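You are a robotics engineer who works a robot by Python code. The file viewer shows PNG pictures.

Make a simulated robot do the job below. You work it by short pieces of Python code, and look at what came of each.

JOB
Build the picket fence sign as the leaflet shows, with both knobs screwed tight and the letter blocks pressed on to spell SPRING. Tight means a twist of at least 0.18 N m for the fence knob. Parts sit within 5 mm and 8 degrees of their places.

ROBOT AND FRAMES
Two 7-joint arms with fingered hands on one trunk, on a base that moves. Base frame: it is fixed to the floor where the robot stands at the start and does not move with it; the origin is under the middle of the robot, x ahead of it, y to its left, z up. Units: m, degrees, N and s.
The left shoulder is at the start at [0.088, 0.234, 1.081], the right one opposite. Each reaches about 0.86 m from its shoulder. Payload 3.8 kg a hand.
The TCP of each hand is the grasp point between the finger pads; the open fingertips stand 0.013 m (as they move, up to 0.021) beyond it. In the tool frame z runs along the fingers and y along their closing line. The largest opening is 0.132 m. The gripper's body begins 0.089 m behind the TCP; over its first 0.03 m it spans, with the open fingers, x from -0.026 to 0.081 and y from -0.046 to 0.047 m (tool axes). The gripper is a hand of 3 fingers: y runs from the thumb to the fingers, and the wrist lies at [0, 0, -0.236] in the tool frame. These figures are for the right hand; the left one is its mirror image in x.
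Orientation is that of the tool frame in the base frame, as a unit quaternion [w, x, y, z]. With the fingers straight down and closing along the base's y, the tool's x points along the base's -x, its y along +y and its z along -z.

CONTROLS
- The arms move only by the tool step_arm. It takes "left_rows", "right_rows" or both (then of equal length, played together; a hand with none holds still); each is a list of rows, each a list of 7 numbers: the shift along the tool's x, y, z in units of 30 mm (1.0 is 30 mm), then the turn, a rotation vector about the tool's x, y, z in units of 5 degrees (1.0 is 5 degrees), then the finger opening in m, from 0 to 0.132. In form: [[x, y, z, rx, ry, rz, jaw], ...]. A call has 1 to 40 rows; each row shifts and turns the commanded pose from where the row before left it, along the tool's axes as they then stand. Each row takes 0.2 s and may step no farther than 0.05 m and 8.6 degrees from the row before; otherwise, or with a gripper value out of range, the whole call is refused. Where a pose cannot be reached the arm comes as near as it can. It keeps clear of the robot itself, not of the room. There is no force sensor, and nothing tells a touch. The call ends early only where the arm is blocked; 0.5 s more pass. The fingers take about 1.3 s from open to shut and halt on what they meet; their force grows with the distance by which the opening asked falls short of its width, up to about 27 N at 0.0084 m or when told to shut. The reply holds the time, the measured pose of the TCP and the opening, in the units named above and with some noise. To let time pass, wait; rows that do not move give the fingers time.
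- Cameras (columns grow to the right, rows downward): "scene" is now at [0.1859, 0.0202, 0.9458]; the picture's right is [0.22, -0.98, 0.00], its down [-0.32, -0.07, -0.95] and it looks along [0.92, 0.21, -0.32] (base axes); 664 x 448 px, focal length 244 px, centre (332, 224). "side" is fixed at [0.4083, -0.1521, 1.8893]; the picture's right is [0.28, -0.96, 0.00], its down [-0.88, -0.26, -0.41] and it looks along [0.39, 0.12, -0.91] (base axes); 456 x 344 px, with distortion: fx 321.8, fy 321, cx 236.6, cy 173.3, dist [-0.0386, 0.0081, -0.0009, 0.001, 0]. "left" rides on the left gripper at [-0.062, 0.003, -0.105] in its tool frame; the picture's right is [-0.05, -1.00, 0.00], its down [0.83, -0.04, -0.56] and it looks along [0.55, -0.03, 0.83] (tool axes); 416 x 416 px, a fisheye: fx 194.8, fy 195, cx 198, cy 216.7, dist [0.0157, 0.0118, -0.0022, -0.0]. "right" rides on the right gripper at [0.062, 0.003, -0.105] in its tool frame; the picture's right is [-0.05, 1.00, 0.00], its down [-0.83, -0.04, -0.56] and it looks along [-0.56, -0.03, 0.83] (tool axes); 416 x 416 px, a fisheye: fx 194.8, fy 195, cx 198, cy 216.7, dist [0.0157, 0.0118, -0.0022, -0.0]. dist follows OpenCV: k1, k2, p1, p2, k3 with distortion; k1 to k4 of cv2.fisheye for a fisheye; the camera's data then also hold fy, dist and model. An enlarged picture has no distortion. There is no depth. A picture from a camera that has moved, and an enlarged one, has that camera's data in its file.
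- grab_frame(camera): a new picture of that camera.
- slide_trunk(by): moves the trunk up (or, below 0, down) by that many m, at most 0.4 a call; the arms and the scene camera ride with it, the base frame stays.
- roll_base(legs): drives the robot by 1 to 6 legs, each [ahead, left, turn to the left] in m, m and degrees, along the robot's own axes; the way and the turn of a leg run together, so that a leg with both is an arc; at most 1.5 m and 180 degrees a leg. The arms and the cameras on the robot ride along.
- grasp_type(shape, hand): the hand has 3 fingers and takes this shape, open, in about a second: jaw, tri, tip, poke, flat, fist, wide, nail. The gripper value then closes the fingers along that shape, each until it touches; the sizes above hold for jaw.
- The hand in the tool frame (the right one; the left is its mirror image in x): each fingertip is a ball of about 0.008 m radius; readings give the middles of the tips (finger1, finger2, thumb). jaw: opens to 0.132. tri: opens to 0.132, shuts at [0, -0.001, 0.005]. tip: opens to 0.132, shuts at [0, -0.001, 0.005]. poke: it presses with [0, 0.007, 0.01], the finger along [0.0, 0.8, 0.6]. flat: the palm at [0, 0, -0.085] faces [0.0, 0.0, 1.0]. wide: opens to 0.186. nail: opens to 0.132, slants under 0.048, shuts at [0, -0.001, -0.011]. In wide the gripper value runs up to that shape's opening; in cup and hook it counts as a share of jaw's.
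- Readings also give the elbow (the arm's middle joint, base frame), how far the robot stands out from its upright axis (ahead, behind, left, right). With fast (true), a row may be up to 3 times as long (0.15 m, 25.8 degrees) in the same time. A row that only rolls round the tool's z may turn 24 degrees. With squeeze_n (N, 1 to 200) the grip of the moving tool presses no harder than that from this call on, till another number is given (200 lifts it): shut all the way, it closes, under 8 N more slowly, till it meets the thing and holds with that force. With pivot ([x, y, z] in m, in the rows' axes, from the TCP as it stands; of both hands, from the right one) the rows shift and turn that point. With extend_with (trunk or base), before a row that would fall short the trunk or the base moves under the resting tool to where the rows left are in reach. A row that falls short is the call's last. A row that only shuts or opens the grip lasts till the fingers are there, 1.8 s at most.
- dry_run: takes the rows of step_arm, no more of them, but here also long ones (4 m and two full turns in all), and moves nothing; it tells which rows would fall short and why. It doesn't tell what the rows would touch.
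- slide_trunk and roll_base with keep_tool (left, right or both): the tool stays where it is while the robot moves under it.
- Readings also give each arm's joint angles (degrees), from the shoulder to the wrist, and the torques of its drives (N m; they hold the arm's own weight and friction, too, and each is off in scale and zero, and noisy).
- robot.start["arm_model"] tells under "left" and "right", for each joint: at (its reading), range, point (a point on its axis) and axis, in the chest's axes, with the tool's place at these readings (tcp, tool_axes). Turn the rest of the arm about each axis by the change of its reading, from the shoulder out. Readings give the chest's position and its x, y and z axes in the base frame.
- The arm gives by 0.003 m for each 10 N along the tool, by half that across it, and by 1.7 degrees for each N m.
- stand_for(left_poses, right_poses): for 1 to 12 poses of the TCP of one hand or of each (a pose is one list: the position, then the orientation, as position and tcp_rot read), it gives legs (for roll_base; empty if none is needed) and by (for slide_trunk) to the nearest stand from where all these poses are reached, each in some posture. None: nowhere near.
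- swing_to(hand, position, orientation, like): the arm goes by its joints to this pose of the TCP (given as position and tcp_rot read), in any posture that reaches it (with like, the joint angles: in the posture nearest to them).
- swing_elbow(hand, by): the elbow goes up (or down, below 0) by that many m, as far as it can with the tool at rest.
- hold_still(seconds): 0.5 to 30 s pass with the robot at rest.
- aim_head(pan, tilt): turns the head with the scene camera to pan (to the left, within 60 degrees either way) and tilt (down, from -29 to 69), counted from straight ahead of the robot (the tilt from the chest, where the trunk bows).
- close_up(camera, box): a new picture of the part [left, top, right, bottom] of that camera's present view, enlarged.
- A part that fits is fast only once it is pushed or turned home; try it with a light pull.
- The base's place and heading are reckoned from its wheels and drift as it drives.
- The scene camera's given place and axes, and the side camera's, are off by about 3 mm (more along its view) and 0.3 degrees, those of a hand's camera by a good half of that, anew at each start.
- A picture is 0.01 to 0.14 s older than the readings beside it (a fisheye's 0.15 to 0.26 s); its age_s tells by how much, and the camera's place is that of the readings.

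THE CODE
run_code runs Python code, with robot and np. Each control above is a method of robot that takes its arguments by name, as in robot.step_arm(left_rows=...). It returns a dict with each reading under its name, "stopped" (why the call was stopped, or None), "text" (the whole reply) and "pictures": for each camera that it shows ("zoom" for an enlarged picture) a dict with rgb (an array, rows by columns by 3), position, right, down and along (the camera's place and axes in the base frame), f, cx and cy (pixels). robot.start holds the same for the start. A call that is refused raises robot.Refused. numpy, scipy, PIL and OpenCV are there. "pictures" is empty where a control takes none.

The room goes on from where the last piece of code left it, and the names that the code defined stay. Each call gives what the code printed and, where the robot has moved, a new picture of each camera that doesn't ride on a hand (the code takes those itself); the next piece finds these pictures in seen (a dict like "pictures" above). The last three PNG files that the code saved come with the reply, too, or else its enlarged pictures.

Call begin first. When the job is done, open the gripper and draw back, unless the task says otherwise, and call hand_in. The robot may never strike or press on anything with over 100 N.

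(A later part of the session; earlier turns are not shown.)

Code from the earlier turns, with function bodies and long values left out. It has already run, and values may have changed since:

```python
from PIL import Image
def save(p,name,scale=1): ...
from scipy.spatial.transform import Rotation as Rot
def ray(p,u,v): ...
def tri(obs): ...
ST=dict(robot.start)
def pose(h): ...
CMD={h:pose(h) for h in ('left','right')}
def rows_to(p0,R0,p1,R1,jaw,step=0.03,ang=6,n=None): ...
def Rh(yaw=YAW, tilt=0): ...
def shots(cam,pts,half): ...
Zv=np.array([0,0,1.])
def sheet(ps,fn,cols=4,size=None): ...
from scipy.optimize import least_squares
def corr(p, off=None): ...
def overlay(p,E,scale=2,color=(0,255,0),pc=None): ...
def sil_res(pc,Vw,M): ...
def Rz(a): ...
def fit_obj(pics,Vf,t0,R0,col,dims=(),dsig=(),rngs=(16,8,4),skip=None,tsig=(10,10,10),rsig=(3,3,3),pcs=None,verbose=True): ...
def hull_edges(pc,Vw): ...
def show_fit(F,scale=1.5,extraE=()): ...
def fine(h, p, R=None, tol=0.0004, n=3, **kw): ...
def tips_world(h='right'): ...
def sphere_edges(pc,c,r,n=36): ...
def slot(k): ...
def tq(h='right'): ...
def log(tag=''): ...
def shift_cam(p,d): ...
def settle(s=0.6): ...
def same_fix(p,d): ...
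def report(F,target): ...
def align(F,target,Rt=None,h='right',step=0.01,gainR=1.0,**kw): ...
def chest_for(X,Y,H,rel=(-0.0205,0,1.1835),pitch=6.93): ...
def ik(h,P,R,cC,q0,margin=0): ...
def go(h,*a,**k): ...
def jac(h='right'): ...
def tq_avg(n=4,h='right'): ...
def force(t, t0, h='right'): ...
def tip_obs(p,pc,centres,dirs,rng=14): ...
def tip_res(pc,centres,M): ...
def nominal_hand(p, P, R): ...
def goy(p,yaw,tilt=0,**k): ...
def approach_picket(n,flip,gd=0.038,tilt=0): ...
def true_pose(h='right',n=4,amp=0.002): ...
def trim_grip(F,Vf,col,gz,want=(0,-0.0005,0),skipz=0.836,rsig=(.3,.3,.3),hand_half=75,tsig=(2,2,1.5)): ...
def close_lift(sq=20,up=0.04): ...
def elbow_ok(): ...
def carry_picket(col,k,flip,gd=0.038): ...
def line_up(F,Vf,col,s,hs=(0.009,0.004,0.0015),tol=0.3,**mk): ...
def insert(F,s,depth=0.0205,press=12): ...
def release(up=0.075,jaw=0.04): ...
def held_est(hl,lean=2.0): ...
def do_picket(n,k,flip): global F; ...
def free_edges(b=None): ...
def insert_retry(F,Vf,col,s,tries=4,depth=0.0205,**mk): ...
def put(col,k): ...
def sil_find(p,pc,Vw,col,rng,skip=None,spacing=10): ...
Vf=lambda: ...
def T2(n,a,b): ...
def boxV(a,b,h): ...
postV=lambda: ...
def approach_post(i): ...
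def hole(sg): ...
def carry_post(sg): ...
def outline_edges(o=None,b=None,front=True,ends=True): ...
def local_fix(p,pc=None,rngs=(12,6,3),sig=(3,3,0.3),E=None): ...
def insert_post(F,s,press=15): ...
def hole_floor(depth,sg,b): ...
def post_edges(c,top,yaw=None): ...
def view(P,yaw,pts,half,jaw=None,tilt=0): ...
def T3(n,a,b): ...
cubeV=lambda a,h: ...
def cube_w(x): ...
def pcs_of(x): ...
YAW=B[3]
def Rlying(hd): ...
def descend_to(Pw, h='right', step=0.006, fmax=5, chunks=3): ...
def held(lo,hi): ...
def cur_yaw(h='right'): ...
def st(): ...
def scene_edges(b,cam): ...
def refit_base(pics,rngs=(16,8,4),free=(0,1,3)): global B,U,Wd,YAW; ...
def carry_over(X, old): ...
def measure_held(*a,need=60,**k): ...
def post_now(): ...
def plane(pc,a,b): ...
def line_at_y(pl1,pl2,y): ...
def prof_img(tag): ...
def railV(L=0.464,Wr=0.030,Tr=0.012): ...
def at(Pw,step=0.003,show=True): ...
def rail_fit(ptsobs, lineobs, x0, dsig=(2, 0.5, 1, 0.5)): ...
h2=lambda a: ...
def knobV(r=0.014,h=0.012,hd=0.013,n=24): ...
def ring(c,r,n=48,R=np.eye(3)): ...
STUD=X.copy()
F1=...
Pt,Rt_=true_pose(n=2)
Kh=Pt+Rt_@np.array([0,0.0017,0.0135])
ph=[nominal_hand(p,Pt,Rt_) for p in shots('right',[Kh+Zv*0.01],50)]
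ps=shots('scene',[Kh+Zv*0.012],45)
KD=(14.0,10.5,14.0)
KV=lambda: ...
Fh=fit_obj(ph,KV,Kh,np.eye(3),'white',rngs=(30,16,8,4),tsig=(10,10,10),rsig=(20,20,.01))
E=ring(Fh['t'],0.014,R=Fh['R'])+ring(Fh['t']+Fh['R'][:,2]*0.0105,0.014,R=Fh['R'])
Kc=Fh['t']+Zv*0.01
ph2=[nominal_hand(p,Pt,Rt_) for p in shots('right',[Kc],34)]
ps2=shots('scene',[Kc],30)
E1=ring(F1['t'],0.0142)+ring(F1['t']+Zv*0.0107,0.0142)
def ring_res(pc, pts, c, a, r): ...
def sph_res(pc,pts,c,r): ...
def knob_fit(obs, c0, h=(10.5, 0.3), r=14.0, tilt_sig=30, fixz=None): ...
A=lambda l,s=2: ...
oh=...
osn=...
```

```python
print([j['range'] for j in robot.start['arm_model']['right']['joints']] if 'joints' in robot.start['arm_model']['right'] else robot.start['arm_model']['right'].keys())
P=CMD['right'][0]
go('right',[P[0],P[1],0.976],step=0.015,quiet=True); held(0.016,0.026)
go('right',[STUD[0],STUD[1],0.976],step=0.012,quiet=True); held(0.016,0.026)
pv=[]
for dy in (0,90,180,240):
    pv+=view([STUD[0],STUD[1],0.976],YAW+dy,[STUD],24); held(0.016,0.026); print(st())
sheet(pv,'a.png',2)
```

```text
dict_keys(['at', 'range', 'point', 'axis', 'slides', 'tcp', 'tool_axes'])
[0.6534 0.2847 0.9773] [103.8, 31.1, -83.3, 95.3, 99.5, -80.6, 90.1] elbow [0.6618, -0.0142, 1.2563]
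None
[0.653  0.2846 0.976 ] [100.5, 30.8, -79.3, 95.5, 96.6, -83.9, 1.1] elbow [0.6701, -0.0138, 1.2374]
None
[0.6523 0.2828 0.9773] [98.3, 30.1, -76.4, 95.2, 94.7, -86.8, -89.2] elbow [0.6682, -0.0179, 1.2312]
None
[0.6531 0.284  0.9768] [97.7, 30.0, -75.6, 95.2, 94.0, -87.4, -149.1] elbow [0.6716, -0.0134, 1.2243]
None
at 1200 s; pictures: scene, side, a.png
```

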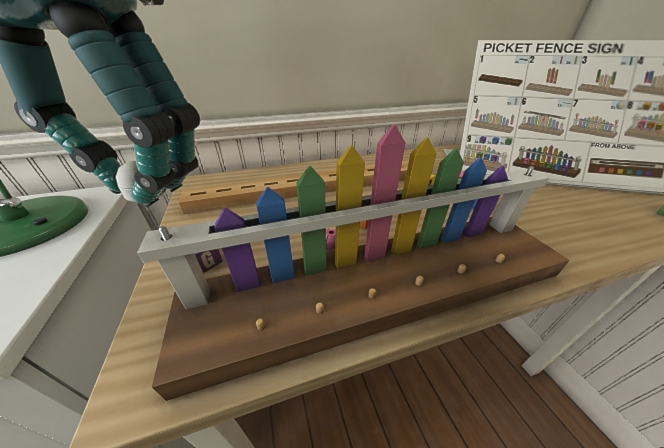

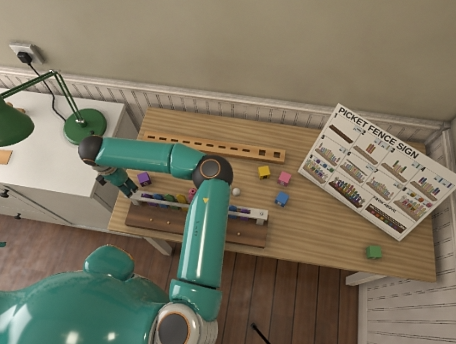

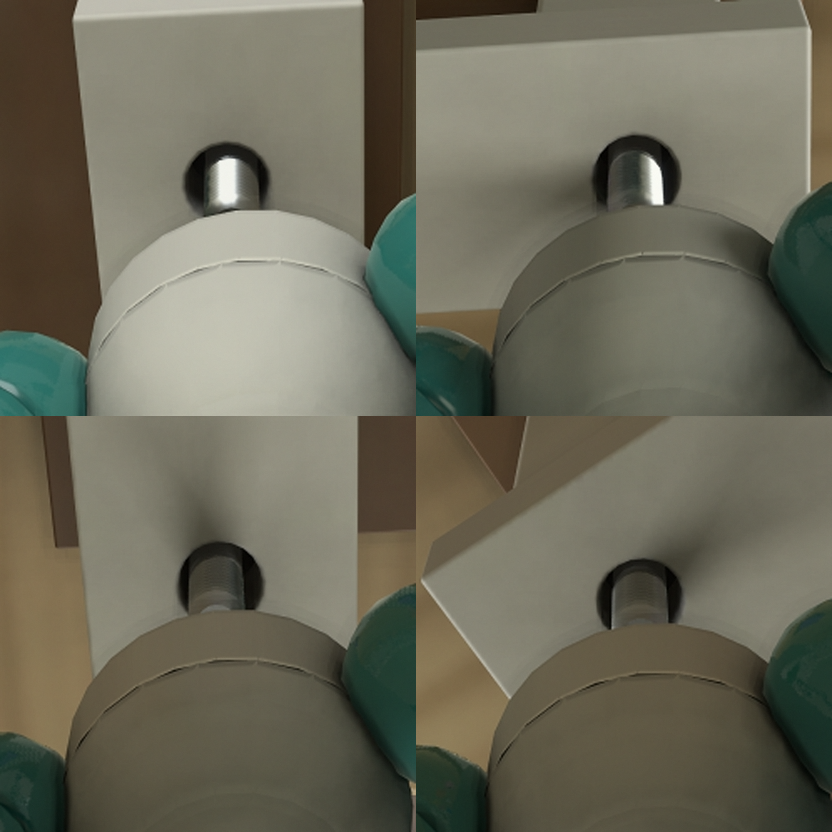

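```python
def vline(obs):
    A_=[];b=[]
    for p,u,v in obs:
        o,d=ray(corr(p),u,v); n=np.array([-d[1],d[0]]); n/=np.linalg.norm(n); A_.append(n); b.append(n@o[:2])
    A_=np.array(A_); b=np.array(b); x=np.linalg.lstsq(A_,b,rcond=None)[0]; return x,((A_@x-b)*1000).round(2)
print(vline([(pv[0],231.5,195),(pv[1],220,195),(pv[2],217,189),(pv[3],224,196)]))
print(tri([(corr(pv[0]),227,182),(corr(pv[1]),221,176),(corr(pv[2]),221,167),(corr(pv[3]),224,182)]))
print(robot.start['arm_model']['right']['range'])
print(ST["right joints allow a turn about the tool's z of"], CMD['right'][0], true_pose())
```

```text
(array([0.6527, 0.2837]), array([ 0.05, -0.26,  0.2 , -0.3 ]))
(array([0.6526, 0.284 , 0.9198]), [0.0007, 0.0007, 0.0001, 0.0006])
[[-66.0, 170.0], [-23.0, 147.0], [-147.0, 147.0], [2.0, 144.0], [-164.0, 164.0], [-115.0, 115.0], [-172.0, 172.0]]
[320.0, -20.0] [0.6527 0.2842 0.976 ] (array([0.6524, 0.2835, 0.9765]), array([[ 0.9262, -0.377 ,  0.    ],
       [-0.377 , -0.9262, -0.    ],
       [ 0.    ,  0.    , -1.    ]]))
at 1203 s; pictures: scene, side
```

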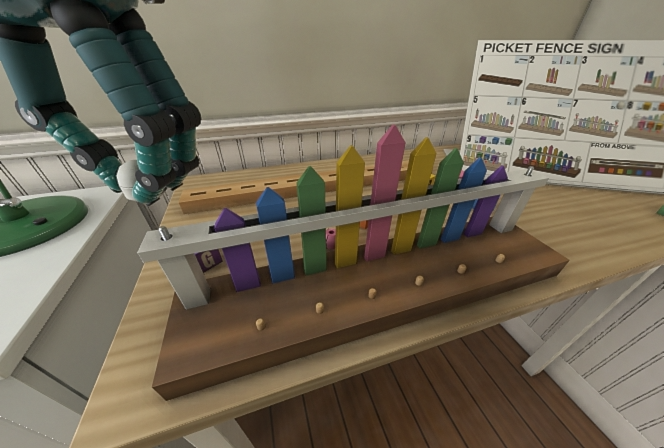

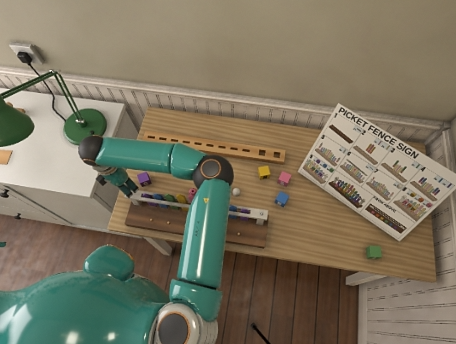

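```python
SX=np.array([0.6527,0.2838]); KO=np.array([0.0013,0.0013,0])
def kP(yaw,z): 
    P=np.r_[SX,z]-Rh(yaw)@KO; P[2]=z; return P
Y0=YAW+255
goy(kP(Y0,0.976),Y0); print(st()); held(0.016,0.026)
goy(kP(Y0,0.955),Y0,step=0.007,extra=2)
goy(kP(Y0,0.946),Y0,step=0.003,extra=3)
t0=tq_avg(5); es=[]
z=0.946
for i in range(14):
    z-=0.0008
    goy(kP(Y0,z),Y0,extra=2); f=force(tq_avg(3),t0); e=pose('right')[0]-CMD['right'][0]; es.append(e); print(round(z,4),(e*1000).round(1),f)
    if f[2]<-3.0: break
ps=shots('scene',[np.r_[SX,0.935]],45); ph=shots('right',[np.r_[SX,0.935]],60)
sheet(ps+ph,'a.png',2)
```

```text
[0.6516 0.2837 0.9767] [97.2, 29.7, -74.9, 95.5, 93.5, -88.1, -163.7] elbow [0.6674, -0.0126, 1.2182]
None
0.9452 [-0.5 -1.  -0.9] [ 0.  -0.   0.4]
0.9444 [ 1.6 -0.4 -0.7] [ 0.   0.2 -0.3]
0.9436 [ 1.7 -0.5  0.2] [-0.1  0.1 -0.4]
0.9428 [-1.1 -0.6 -0.1] [-0.1 -0.1 -0.6]
0.942 [-1.1 -0.6  0.7] [-0.1  0.   0.2]
0.9412 [ 0.3 -1.5  1.3] [-0. -0.  0.]
0.9404 [-0.7 -1.  -0.2] [-0.1  0.  -0. ]
0.9396 [0.5 0.1 0.2] [-0.2  0.   0.1]
0.9388 [0.5 0.1 1. ] [-0.1  0.  -0.1]
0.938 [0.6 0.5 0.4] [0.  0.  0.6]
0.9372 [0.5 0.5 0.7] [-0.   0.1 -1.7]
0.9364 [ 1.6 -0.7  1.5] [-0.   0.1 -2.4]
0.9356 [ 1.6 -0.4  1.3] [-0.  -0.3 -4.1]
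at 1229 s; pictures: scene, side, a.png
```

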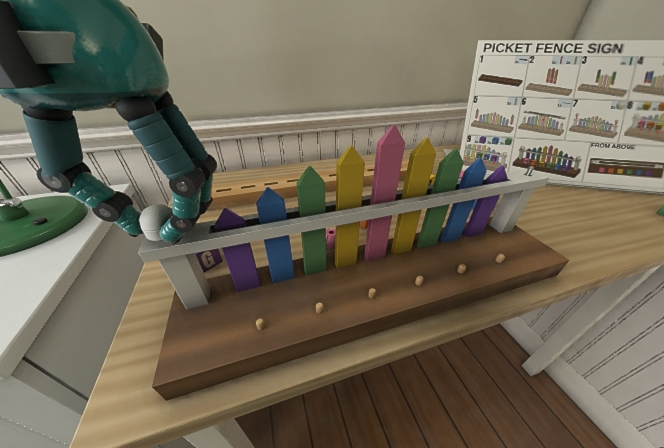

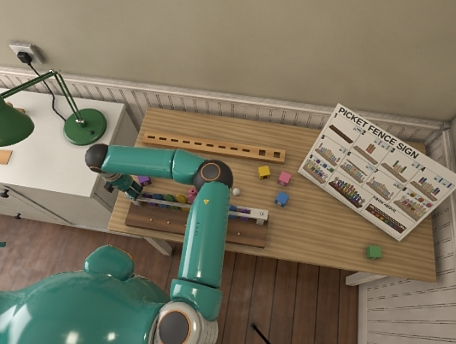

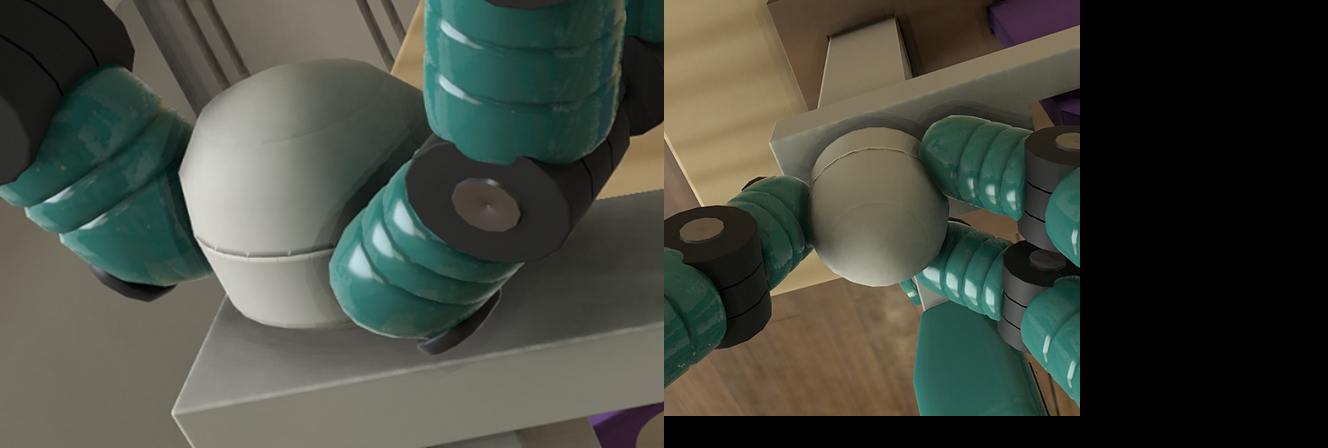

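```python
def turn(y0,y1,z,pitch=0.001,chunk=32,t0=None,tmax=0.25,fmax=12,verbose=True):
    n=int(np.ceil(abs(y1-y0)/chunk)); log=[]
    for i in range(1,n+1):
        y=y0+(y1-y0)*i/n; zz=z+(y-y0)/360*pitch
        goy(kP(y,zz),y,extra=1); t=tq_avg(2); f=force(t,t0)
        log.append((y,zz,f,t[6]-t0[6]))
        if verbose: print(round(y-YAW),round(zz,4),'F',f,'T7',round(t[6]-t0[6],3),'w',ST['right_gripper_width'],'q7',ST['right_joint angles'][6])
        if abs(t[6]-t0[6])>tmax or np.abs(f).max()>fmax: print('halt'); break
    return y,zz,log
yk,zk,lg=turn(Y0,Y0-330,0.936,t0=t0)
ps=shots('scene',[np.r_[SX,0.935]],45); ph=shots('right',[np.r_[SX,0.935]],60)
sheet(ps+ph,'a.png',2)
```

```text
225 0.9359 F [ 0.1  0.1 -3.4] T7 0.011 w 0.0194 q7 -133.8
195 0.9358 F [ 0.   0.  -2.5] T7 0.016 w 0.0194 q7 -103.8
165 0.9358 F [-0.2 -0.2 -3. ] T7 -0.004 w 0.0194 q7 -74.0
135 0.9357 F [ 0.2 -0.4 -2.5] T7 -0.014 w 0.0194 q7 -44.0
105 0.9356 F [ 0.1 -0.2 -2.7] T7 0.021 w 0.0193 q7 -14.0
75 0.9355 F [-0.1 -0.4 -3.1] T7 0.066 w 0.0193 q7 15.8
45 0.9354 F [-0.2 -0.1 -3.1] T7 0.016 w 0.0192 q7 46.4
15 0.9353 F [-0.2 -0.3 -2.4] T7 -0.009 w 0.0194 q7 76.6
-15 0.9352 F [ 0.1  0.2 -0.3] T7 -0.059 w 0.0194 q7 106.6
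-45 0.9352 F [-0.1 -0.1 -0.9] T7 0.001 w 0.0197 q7 136.4
-75 0.9351 F [-0.2  0.3 -3. ] T7 0.006 w 0.019 q7 166.8
at 1249 s; pictures: scene, side, a.png
```

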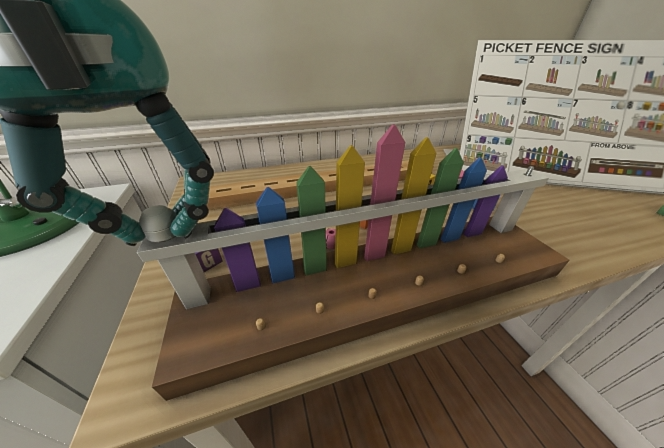

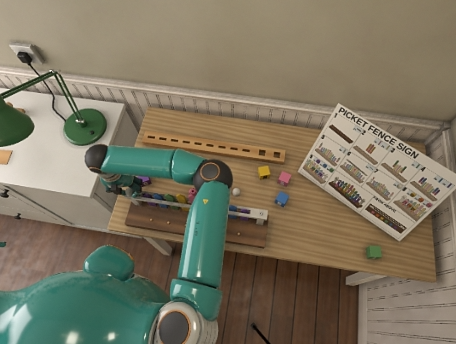

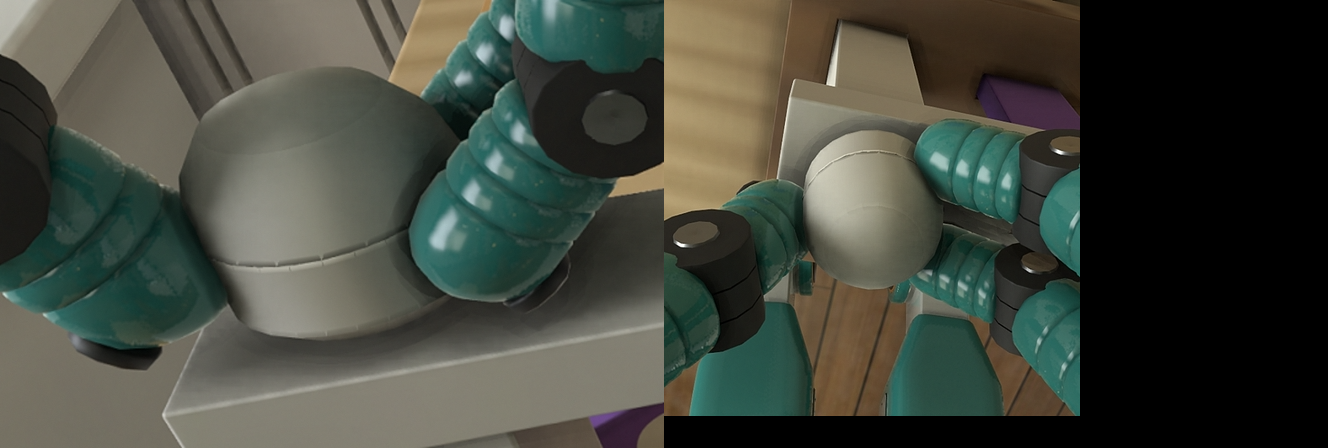

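```python
z=zk
for i in range(6):
    z+=0.0008; goy(kP(yk,z),yk,extra=2); f=force(tq_avg(3),t0); print(round(z,4),f)
    if f[2]>2.5: break
goy(kP(yk,zk+0.0015),yk,extra=2); print(force(tq_avg(3),t0))
```

```text
0.9359 [-0.3  0.2 -0.7]
0.9367 [-0.3  0.2  1.2]
0.9375 [-0.2  0.2  1.1]
0.9383 [-0.  -0.2  1.7]
0.9391 [-0.2 -0.3  1.4]
0.9399 [-0.3  0.1  1.5]
[-0.1  0.   0.1]
at 1261 s; pictures: scene, side
```

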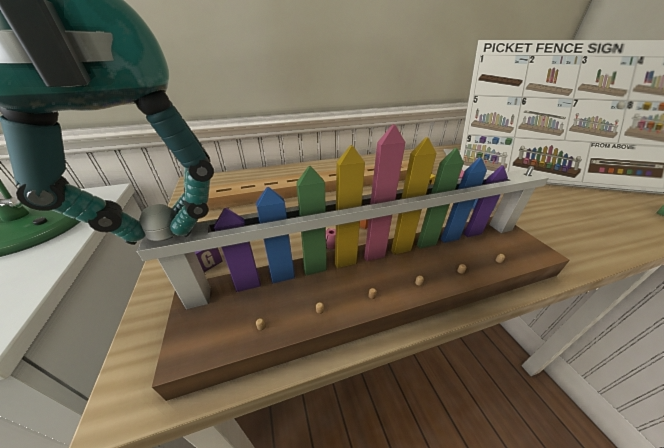

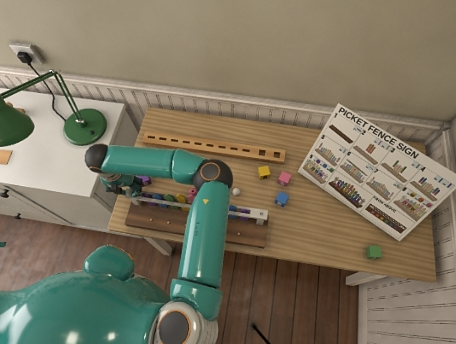

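```python
pa=shots('scene',[np.r_[SX,0.89]],70)
goy(kP(yk,zk+0.0045),yk,extra=3); settle(0.6); print(force(tq_avg(3),t0))
pb=shots('scene',[np.r_[SX,0.89]],70)
goy(kP(yk,zk),yk,extra=3,step=0.002); settle(0.6); print(force(tq_avg(3),t0))
pc_=shots('scene',[np.r_[SX,0.89]],70)
sheet(pa+pb+pc_,'a.png',2)
```

```text
[-0.3  0.1  1.2]
[-0.2  0.1 -1.1]
at 1266 s; pictures: scene, side, a.png
```

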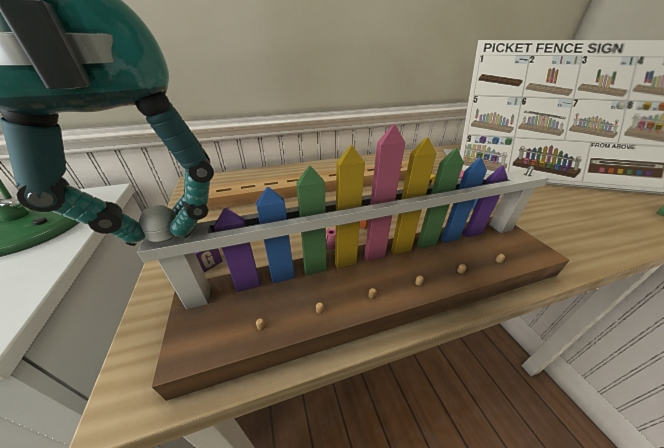

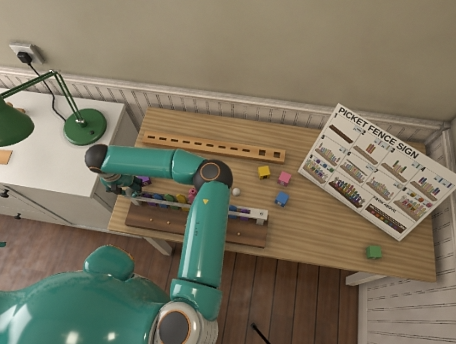

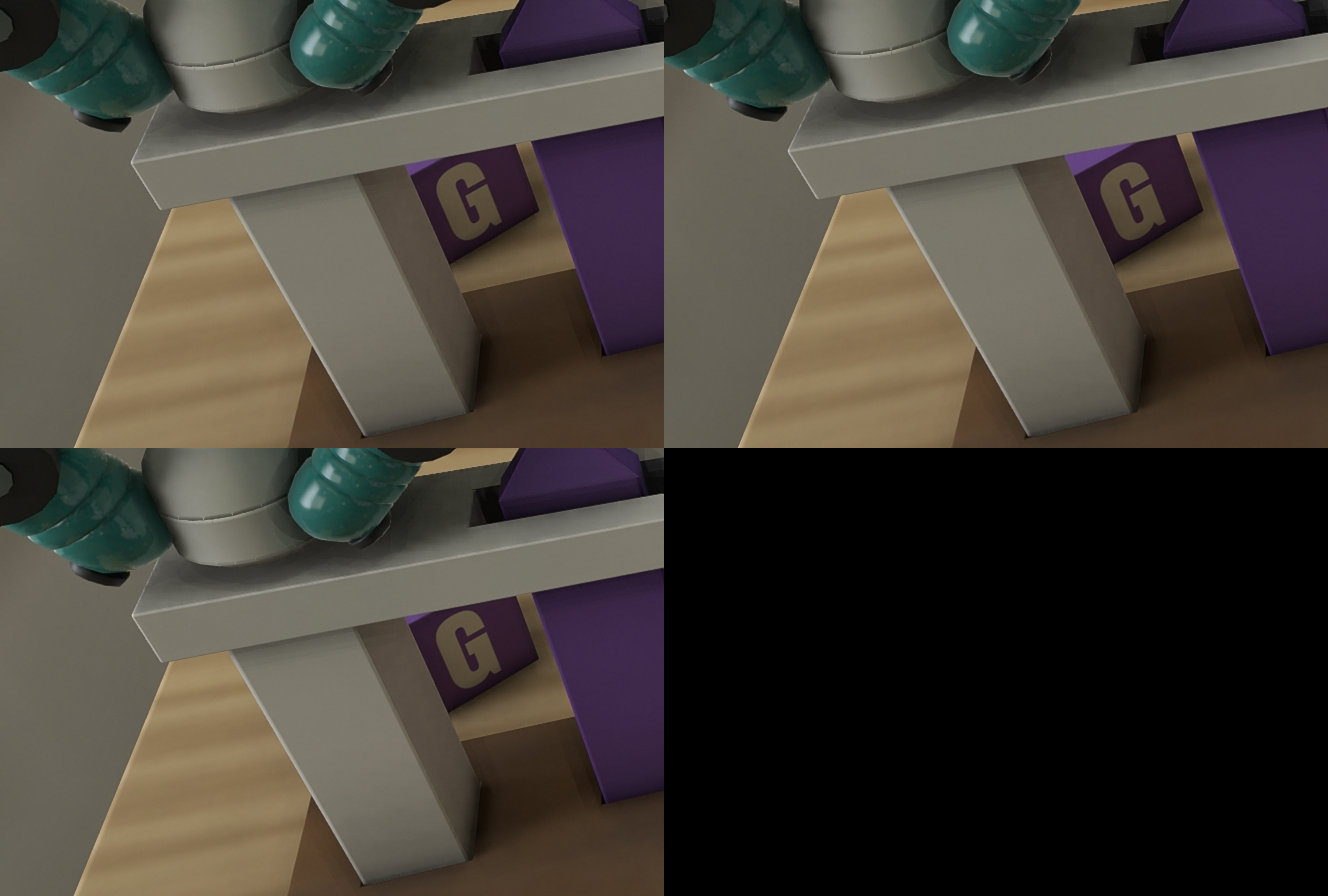

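```python
def rewind(y_from,y_to,z_from,z_to,sq=14,up=0.012):
    go('right',jaw=0.033,extra=2,quiet=True)
    zu=max(z_from,z_to)+up
    goy(kP(y_from,zu),y_from,step=0.006)
    goy(kP(y_to,zu),y_to); settle(0.5)
    pic=shots('scene',[np.r_[SX,0.93]],36)
    goy(kP(y_to,z_to),y_to,step=0.004,extra=2); t0=tq_avg(4)
    go('right',jaw=0.0,squeeze_n=sq,extra=1,quiet=True); f=force(tq_avg(2),t0)
    print('regrip w',ST['right_gripper_width'],ST['right_fingertips'],'F',f); held(0.016,0.026)
    return t0,pic
KO=np.array([0.0005,0.001,0]); PK=[]
t0,pic=rewind(yk,Y0,zk,0.938); PK+=pic
yk,zk,lg=turn(Y0,Y0-330,0.938,t0=t0,chunk=42)
t0,pic=rewind(yk,Y0,zk,0.937); PK+=pic
sheet(PK,'a.png',2)
```

```text
regrip w 0.0188 [[0.0114, 0.0196, 0.0046], [-0.012, 0.016, 0.0058], [-0.0002, -0.0179, 0.0034]] F [ 0.  -0.3 -0.3]
214 0.9379 F [-0.2 -0.6 -0.5] T7 -0.012 w 0.0188 q7 -122.3
172 0.9378 F [-0.3 -0.2 -0.5] T7 0.003 w 0.0189 q7 -81.5
131 0.9377 F [-0.6 -0.2  0.1] T7 0.018 w 0.0189 q7 -40.2
90 0.9375 F [-0.3  0.4  1.3] T7 0.013 w 0.0198 q7 1.0
49 0.9374 F [-0.2 -0.2 -0. ] T7 0.012 w 0.0197 q7 42.5
7 0.9373 F [-0.2  0.1  0.7] T7 0.018 w 0.019 q7 83.4
-34 0.9372 F [ 0.   0.1 -0. ] T7 0.003 w 0.0186 q7 124.9
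-75 0.9371 F [-0.1 -0.4 -0.4] T7 0.012 w 0.0185 q7 166.0
regrip w 0.0195 [[0.0124, 0.0191, 0.0052], [-0.0121, 0.0153, 0.0052], [0.0, -0.0178, 0.0046]] F [-0.1  0.1  0.2]
at 1318 s; pictures: scene, side, a.png
```

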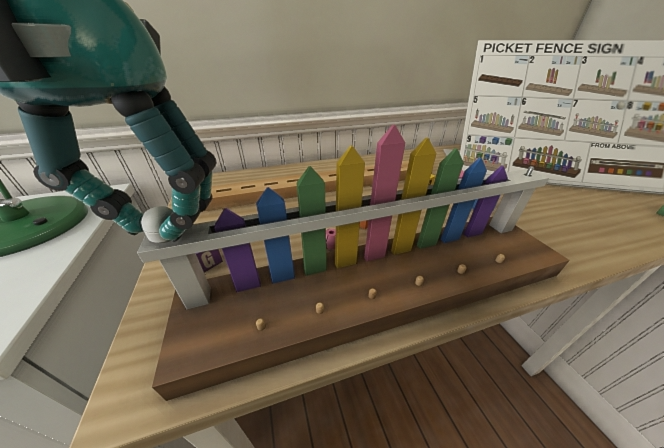

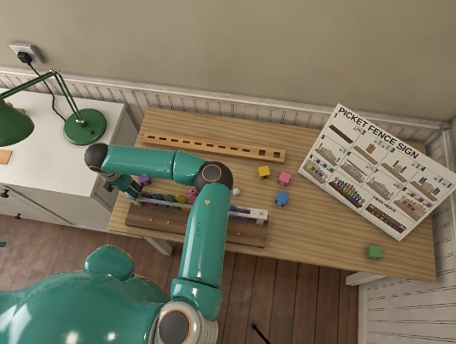

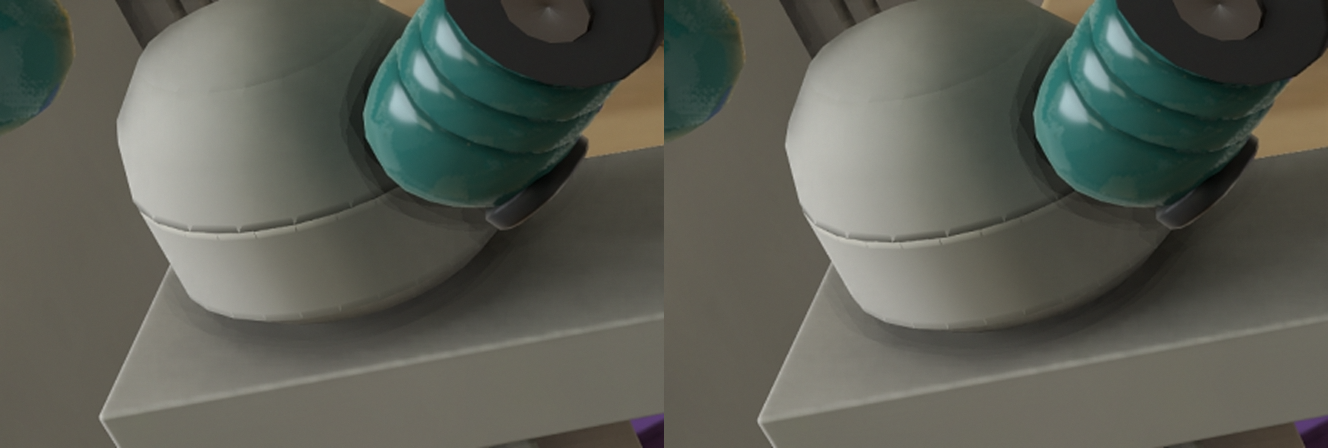

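```python
KO=np.array([0.001,0.001,0]); zc=0.937
for s_ in range(3):
    yk,zk,lg=turn(Y0,Y0-330,zc,t0=t0,chunk=42,tmax=0.1,fmax=6,verbose=False)
    print([(round(l[0]-YAW),float(l[2][2]),round(float(l[3]),2)) for l in lg])
    if yk>Y0-329: break
    zc=max(zk,0.9355)
    t0,pic=rewind(yk,Y0,zk,zc); PK+=pic
sheet(PK[-4:],'a.png',2)
```

```text
[(214, -2.6, 0.02), (172, -2.0, 0.03), (131, -2.2, 0.01), (90, -2.2, -0.01), (49, -1.6, 0.02), (7, -0.5, -0.01), (-34, -1.0, 0.03), (-75, 0.4, 0.02)]
regrip w 0.0186 [[0.0119, 0.0178, 0.0047], [-0.0121, 0.0141, 0.0051], [0.0002, -0.0187, 0.0039]] F [ 0.   0.  -1.1]
[(214, -0.6, 0.01), (172, -0.9, 0.01), (131, -1.1, -0.02), (90, -0.1, -0.02), (49, -1.0, -0.01), (7, -1.0, -0.0), (-34, -0.7, 0.0), (-75, -0.5, -0.01)]
regrip w 0.0187 [[0.0121, 0.017, 0.005], [-0.0125, 0.0115, 0.0038], [-0.0008, -0.0186, 0.0036]] F [ 0.3 -0.3 -1.1]
halt
[(214, -0.8, 0.06), (172, -2.1, 0.09), (131, -1.9, 0.13)]
at 1396 s; pictures: scene, side, a.png
```

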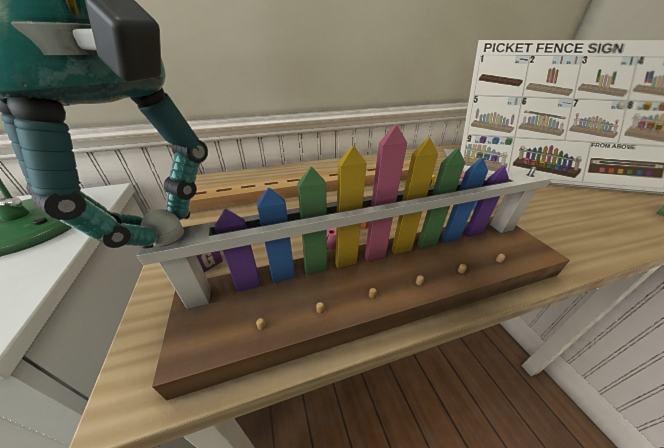

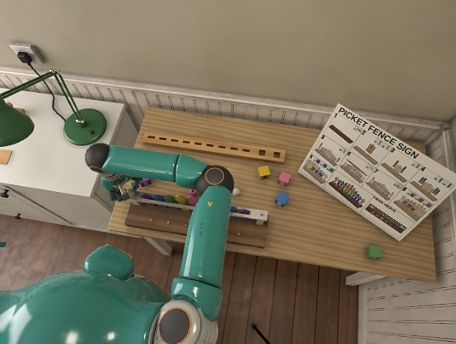

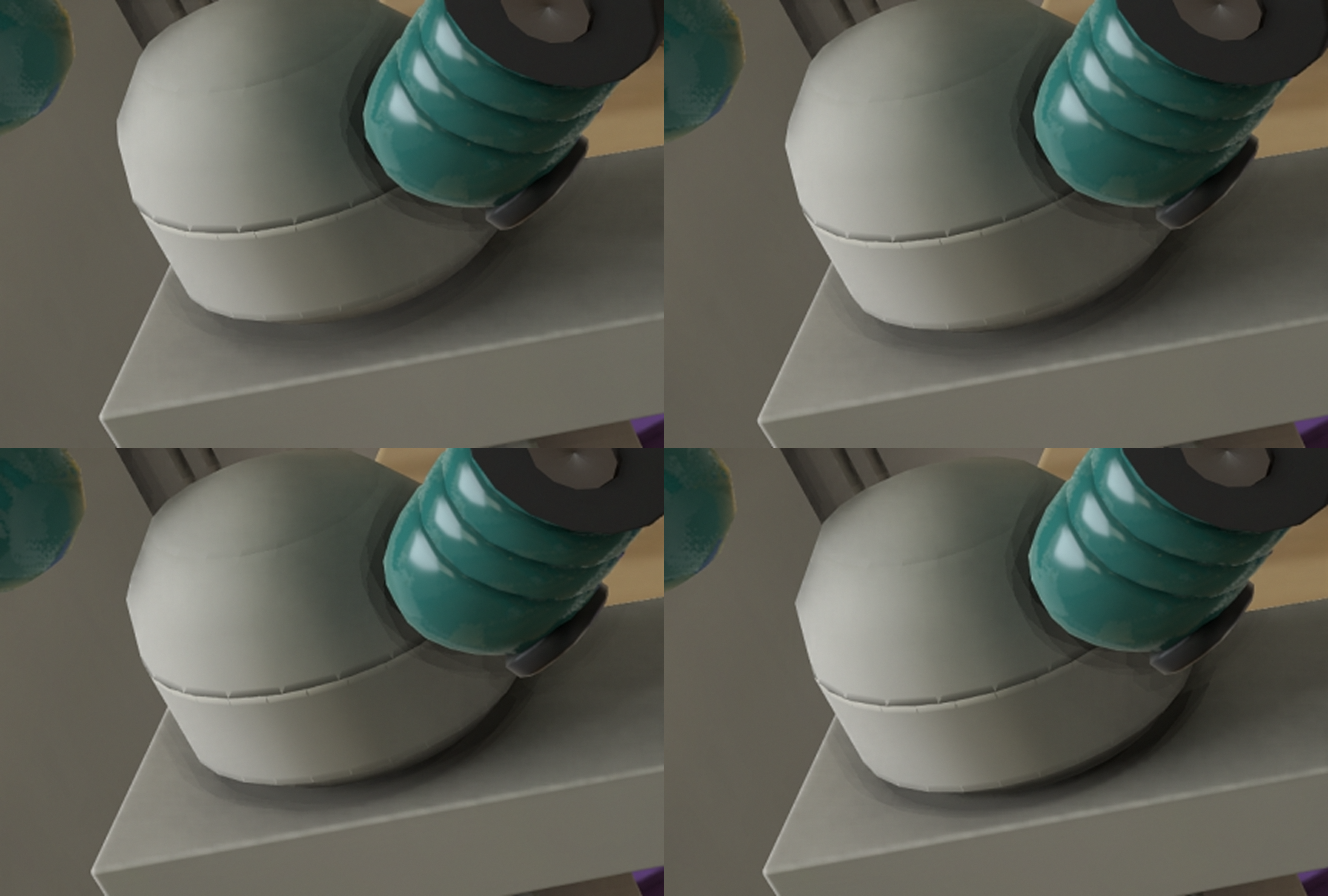

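```python
ps=shots('scene',[np.r_[SX,0.93],np.r_[SX,0.89]],45)+shots('scene',[np.r_[SX,0.89]],90); ph=shots('right',[np.r_[SX,0.925]],70)
sheet(ps+ph,'a.png',2); print(ST['right_fingertips'],ST['right_gripper_width']); print(st(), force(tq_avg(4),t0), tq_avg(6)[6]-t0[6])
```

```text
[[0.0121, 0.017, 0.005], [-0.0126, 0.0116, 0.0044], [0.0003, -0.0181, 0.0042]] 0.0177
[0.654  0.2849 0.9411] [88.8, 27.4, -70.4, 95.6, 84.9, -91.4, -41.2] elbow [0.6725, -0.0164, 1.1697]
None [-0.4 -5.4 -2.2] 0.12916666666666668
at 1399 s; pictures: scene, side, a.png
```

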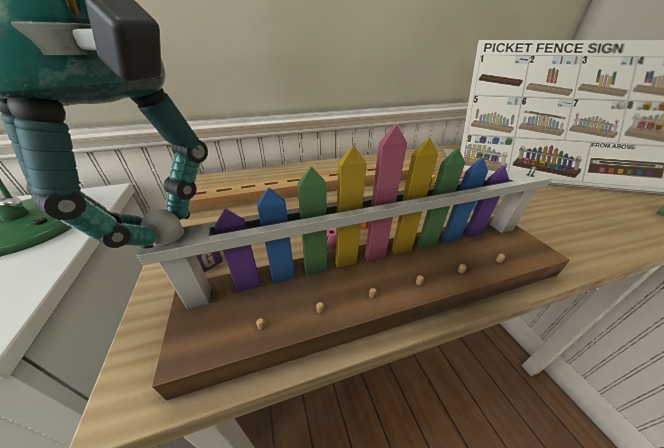

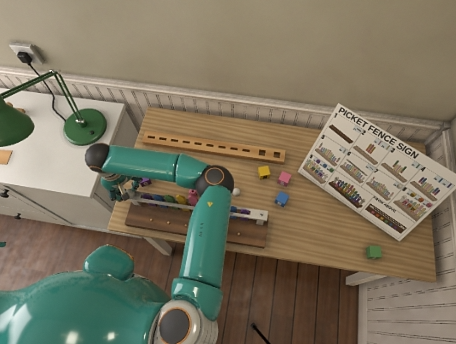

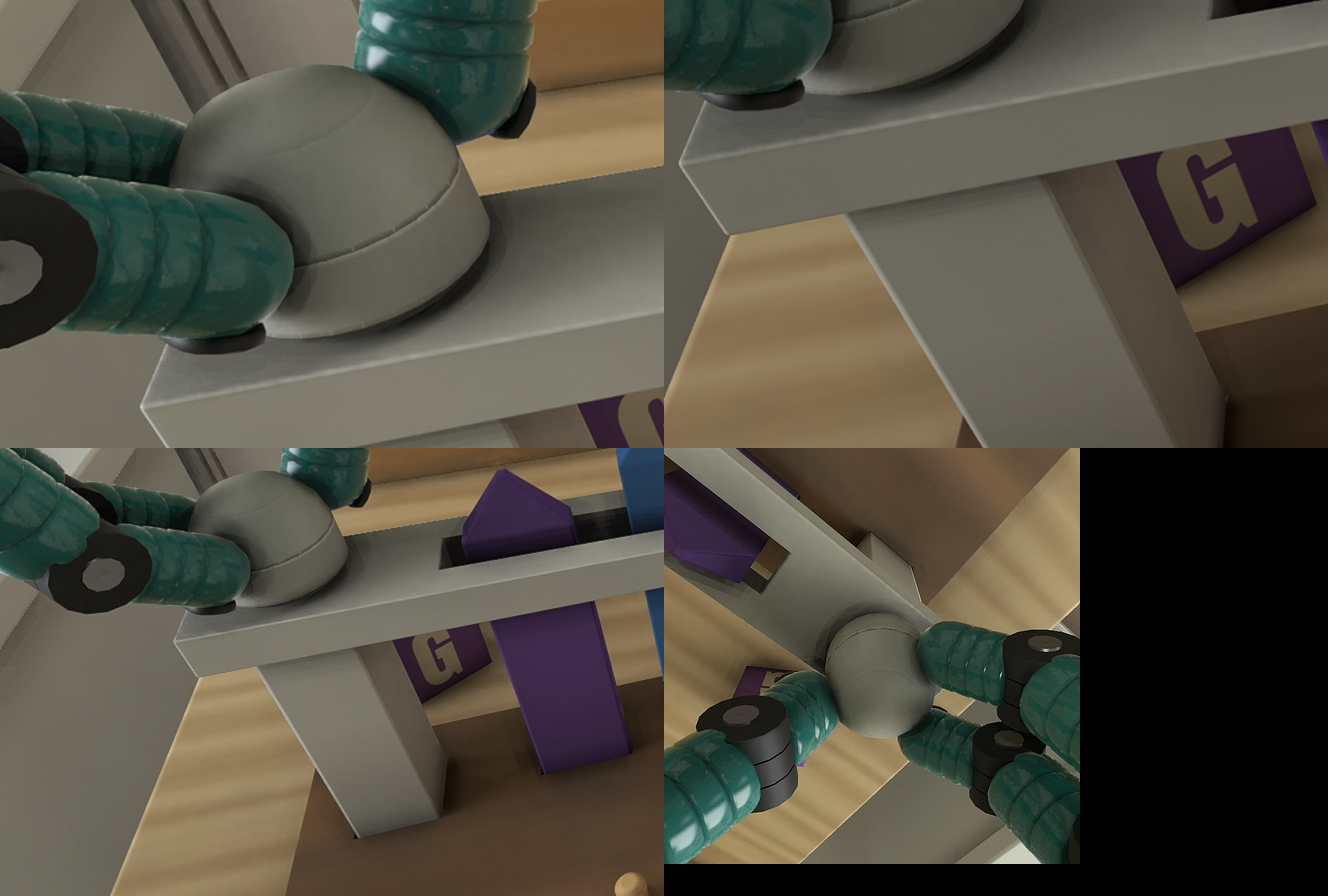

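```python
print(CMD['right'][0])
go('right',jaw=0.036,extra=2,quiet=True); settle(0.6)
print(pose('right')[0]-CMD['right'][0], force(tq_avg(4),t0), ST['trunk travel left (down, up)'])
print(ST['text'][:1500])
```

```text
[0.6541 0.2839 0.9352]
[-0.0014 -0.0015  0.0051] [-0.1  0.1 -0.2] [-0.482, 0.0]
clock: 1401.9
left_position: [0.3042, 0.6205, 0.8816]
left_tcp_rot: [0.116, 0.711, -0.668, 0.184]
left_gripper_width: 0.132
left_shape: jaw
left_fingertips: [[-0.012, 0.0746, 0.0048], [0.0126, 0.0738, 0.0055], [0.0, -0.0746, 0.0041]]
left_joint angles: [47.9, 128.2, -96.0, 125.7, -42.3, 40.0, -40.0]
left_joint torques: [1.87, 11.23, 3.15, -1.47, 0.09, 0.23, -0.1]
left_elbow: [0.1161, 0.6588, 1.3391]
right_position: [0.6527, 0.2823, 0.9403]
right_tcp_rot: [0.002, -0.424, 0.906, 0.0]
right_gripper_width: 0.0366
right_shape: jaw
right_fingertips: [[0.0115, 0.026, 0.0053], [-0.0125, 0.0264, 0.0044], [-0.0002, -0.0272, 0.004]]
right_joint angles: [88.7, 27.5, -70.5, 95.6, 85.0, -91.6, -41.2]
right_joint torques: [16.05, 3.99, 6.22, 0.16, -0.06, -0.03, 0.1]
right_elbow: [0.6709, -0.0182, 1.1703]
right joints allow a turn about the tool's z of: [220.0, -130.0]
trunk travel left (down, up): [-0.482, 0.0]
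robot x, y, heading: [0.2696, 0.1602, 13.7]
stands out: [0.449, 0.28, 0.602, 0.327]
chest position: [0.2531, 0.1542, 1.1833]
chest axes: [[0.9644, 0.2352, -0.1211], [-0.2369, 0.9715, 0.0], [0.1177, 0.0287, 0.9926]]
head pan, tilt: [-23.9, 36.0]
at 1402 s; pictures: scene, side
```

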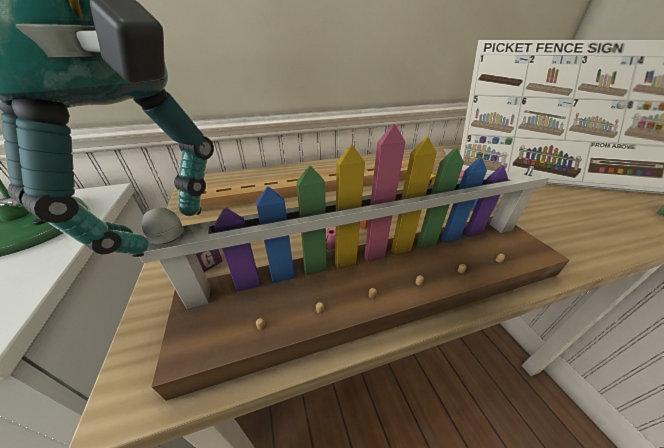

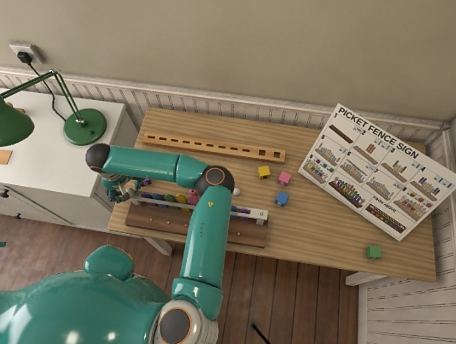

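```python
P,R=CMD['right']
print(rows_to(P,R,kP(yk-40,P[2]-0.0001),Rh(yk-40),0.03,0.03,8))
go('right',P+Zv*0.010,step=0.005,quiet=True,extra=2)
Pt,Rm=true_pose(n=6); print(Pt-CMD['right'][0], np.degrees(Rot.from_matrix(Rm@CMD['right'][1].T).as_rotvec()))
ps=shots('scene',[np.r_[SX,0.93],np.r_[SX,0.89]],45)+shots('scene',[np.r_[SX,0.89]],90)+shots('scene',[hole(-1)+Zv*0.07],40)
sheet(ps,'a.png',2)
```

```text
[[0.005844954443783877, -0.0027255470187034516, 0.0006666666666665932, 0.0, 0.0, 1.6, 0.03], [0.005408748918522897, -0.0035124826173875286, 0.0006666666666665931, 0.0, 0.0, 1.6, 0.03], [0.004867268247923576, -0.004231051737313916, 0.0006666666666665931, 0.0, 0.0, 1.6, 0.03], [0.004231051737313997, -0.004867268247923506, 0.000666666666666593, 0.0, 0.0, 1.6, 0.03], [0.0035124826173876184, -0.005408748918522837, 0.0006666666666665929, 0.0, 0.0, 1.6, 0.03]]
[-0.0015 -0.0019  0.0044] [ 0.0949 -0.2085  1.2107]
at 1408 s; pictures: scene, side, a.png
```

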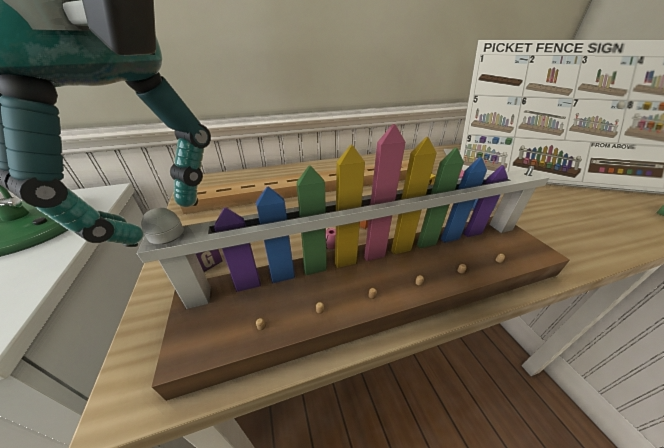

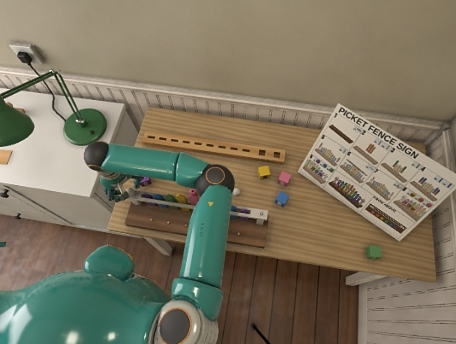

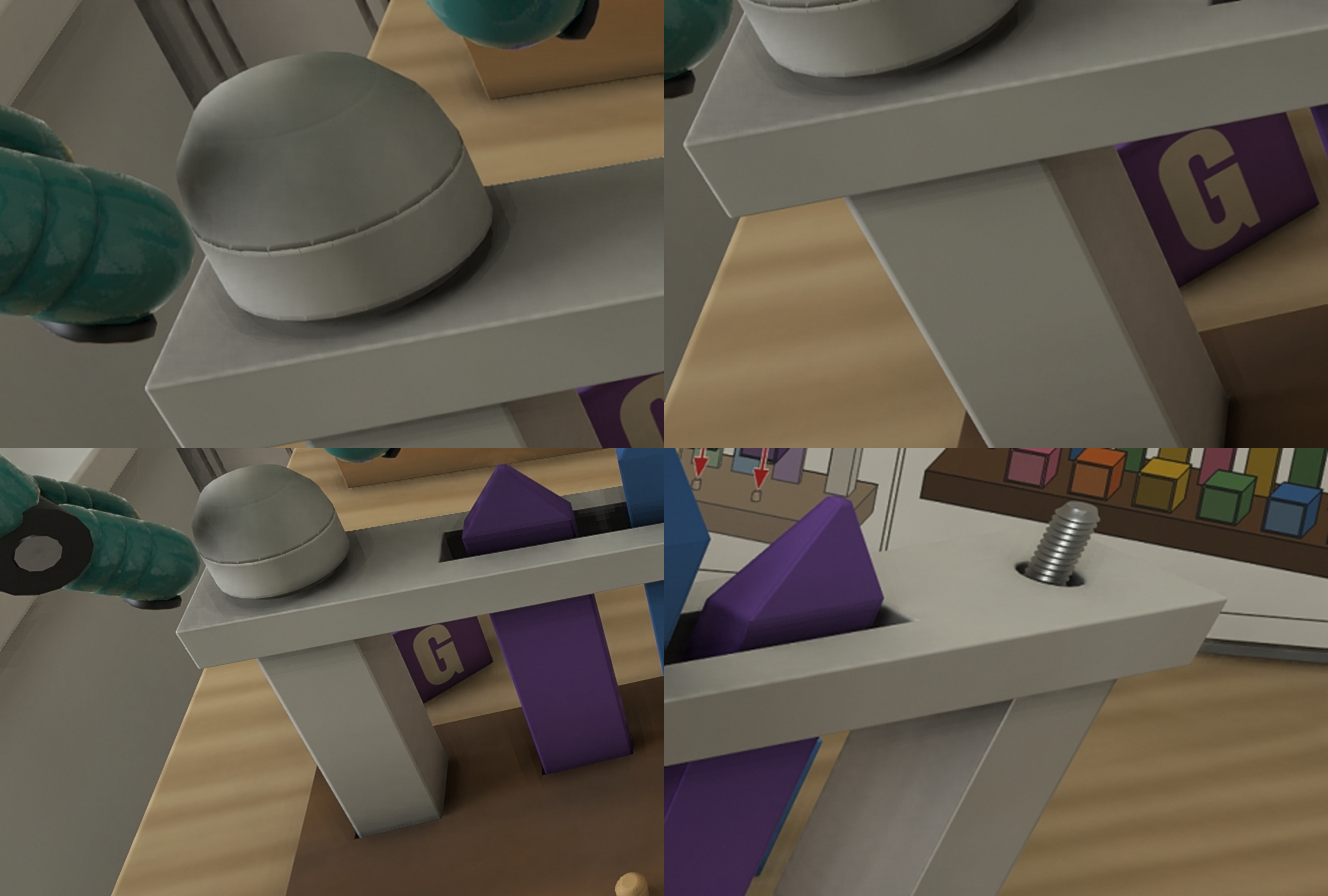

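```python
def recal(n=4,gain=1.0,say=True):
    P,R=CMD['right']; rs=[]; es=[]
    for i in range(n+1):
        if i: go('right',P+Zv*0.002*(i%2),quiet=True,extra=2)
        p_,R_=pose('right'); es.append(p_-CMD['right'][0]); rs.append(Rot.from_matrix(R_@R.T).as_rotvec())
    e=np.mean(es,0); r=np.mean(rs,0)
    if say: print('recal mm',(e*1000).round(1),'deg',np.degrees(r).round(2))
    g=1.0 if np.linalg.norm(e)>0.0012 else gain; gr=1.0 if np.degrees(np.linalg.norm(r))>0.6 else gain*0.5
    CMD['right']=(CMD['right'][0]+g*e,Rot.from_rotvec(gr*r).as_matrix()@R)
recal(n=6)
KO=np.zeros(3)
def rewind(y_to,z_to,sq=14,up=0.012):
    go('right',jaw=0.034,extra=2,quiet=True)
    y=cur_yaw(); zu=z_to+up
    goy(kP(y,zu),y,step=0.006)
    goy(kP(y_to,zu),y_to); recal(4,0.5); goy(kP(y_to,zu),y_to,extra=2)
    pic=shots('scene',[np.r_[SX,0.93]],36)
    goy(kP(y_to,z_to),y_to,step=0.004,extra=2); t0=tq_avg(4)
    go('right',jaw=0.0,squeeze_n=sq,extra=1,quiet=True); f=force(tq_avg(2),t0)
    print('regrip w',ST['right_gripper_width'],ST['right_fingertips'],'F',f,'z',pose('right')[0][2]); held(0.016,0.026)
    return t0,pic
def stroke(z,t0,tmax=0.1,fmax=6,chunk=42,span=330):
    yk,zk,lg=turn(Y0,Y0-span,z,pitch=0.0,t0=t0,chunk=chunk,tmax=tmax,fmax=fmax,verbose=False)
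    print([(round(l[0]-YAW),l[2].tolist(),round(float(l[3]),2)) for l in lg]); return yk
t0,pic=rewind(Y0,0.9355); PK+=pic
yk=stroke(0.9355,t0); print(st())
```

```text
recal mm [-1.5 -2.5  4.1] deg [ 0.08 -0.18  1.21]
recal mm [-0.3  0.6  0.1] deg [-0.1   0.21  0.12]
regrip w 0.0198 [[0.0123, 0.0182, 0.0046], [-0.0118, 0.017, 0.005], [0.0, -0.0189, 0.0043]] F [-0.1 -0.2 -0.4] z 0.9371
halt
[(214, [-0.3, -0.3, -0.3], 0.2)]
[0.6527 0.2837 0.9371] [89.1, 27.3, -71.4, 95.0, 85.5, -90.6, -123.2] elbow [0.6683, -0.0151, 1.1704]
None
at 1427 s; pictures: scene, side, 2814_zoom.png
```

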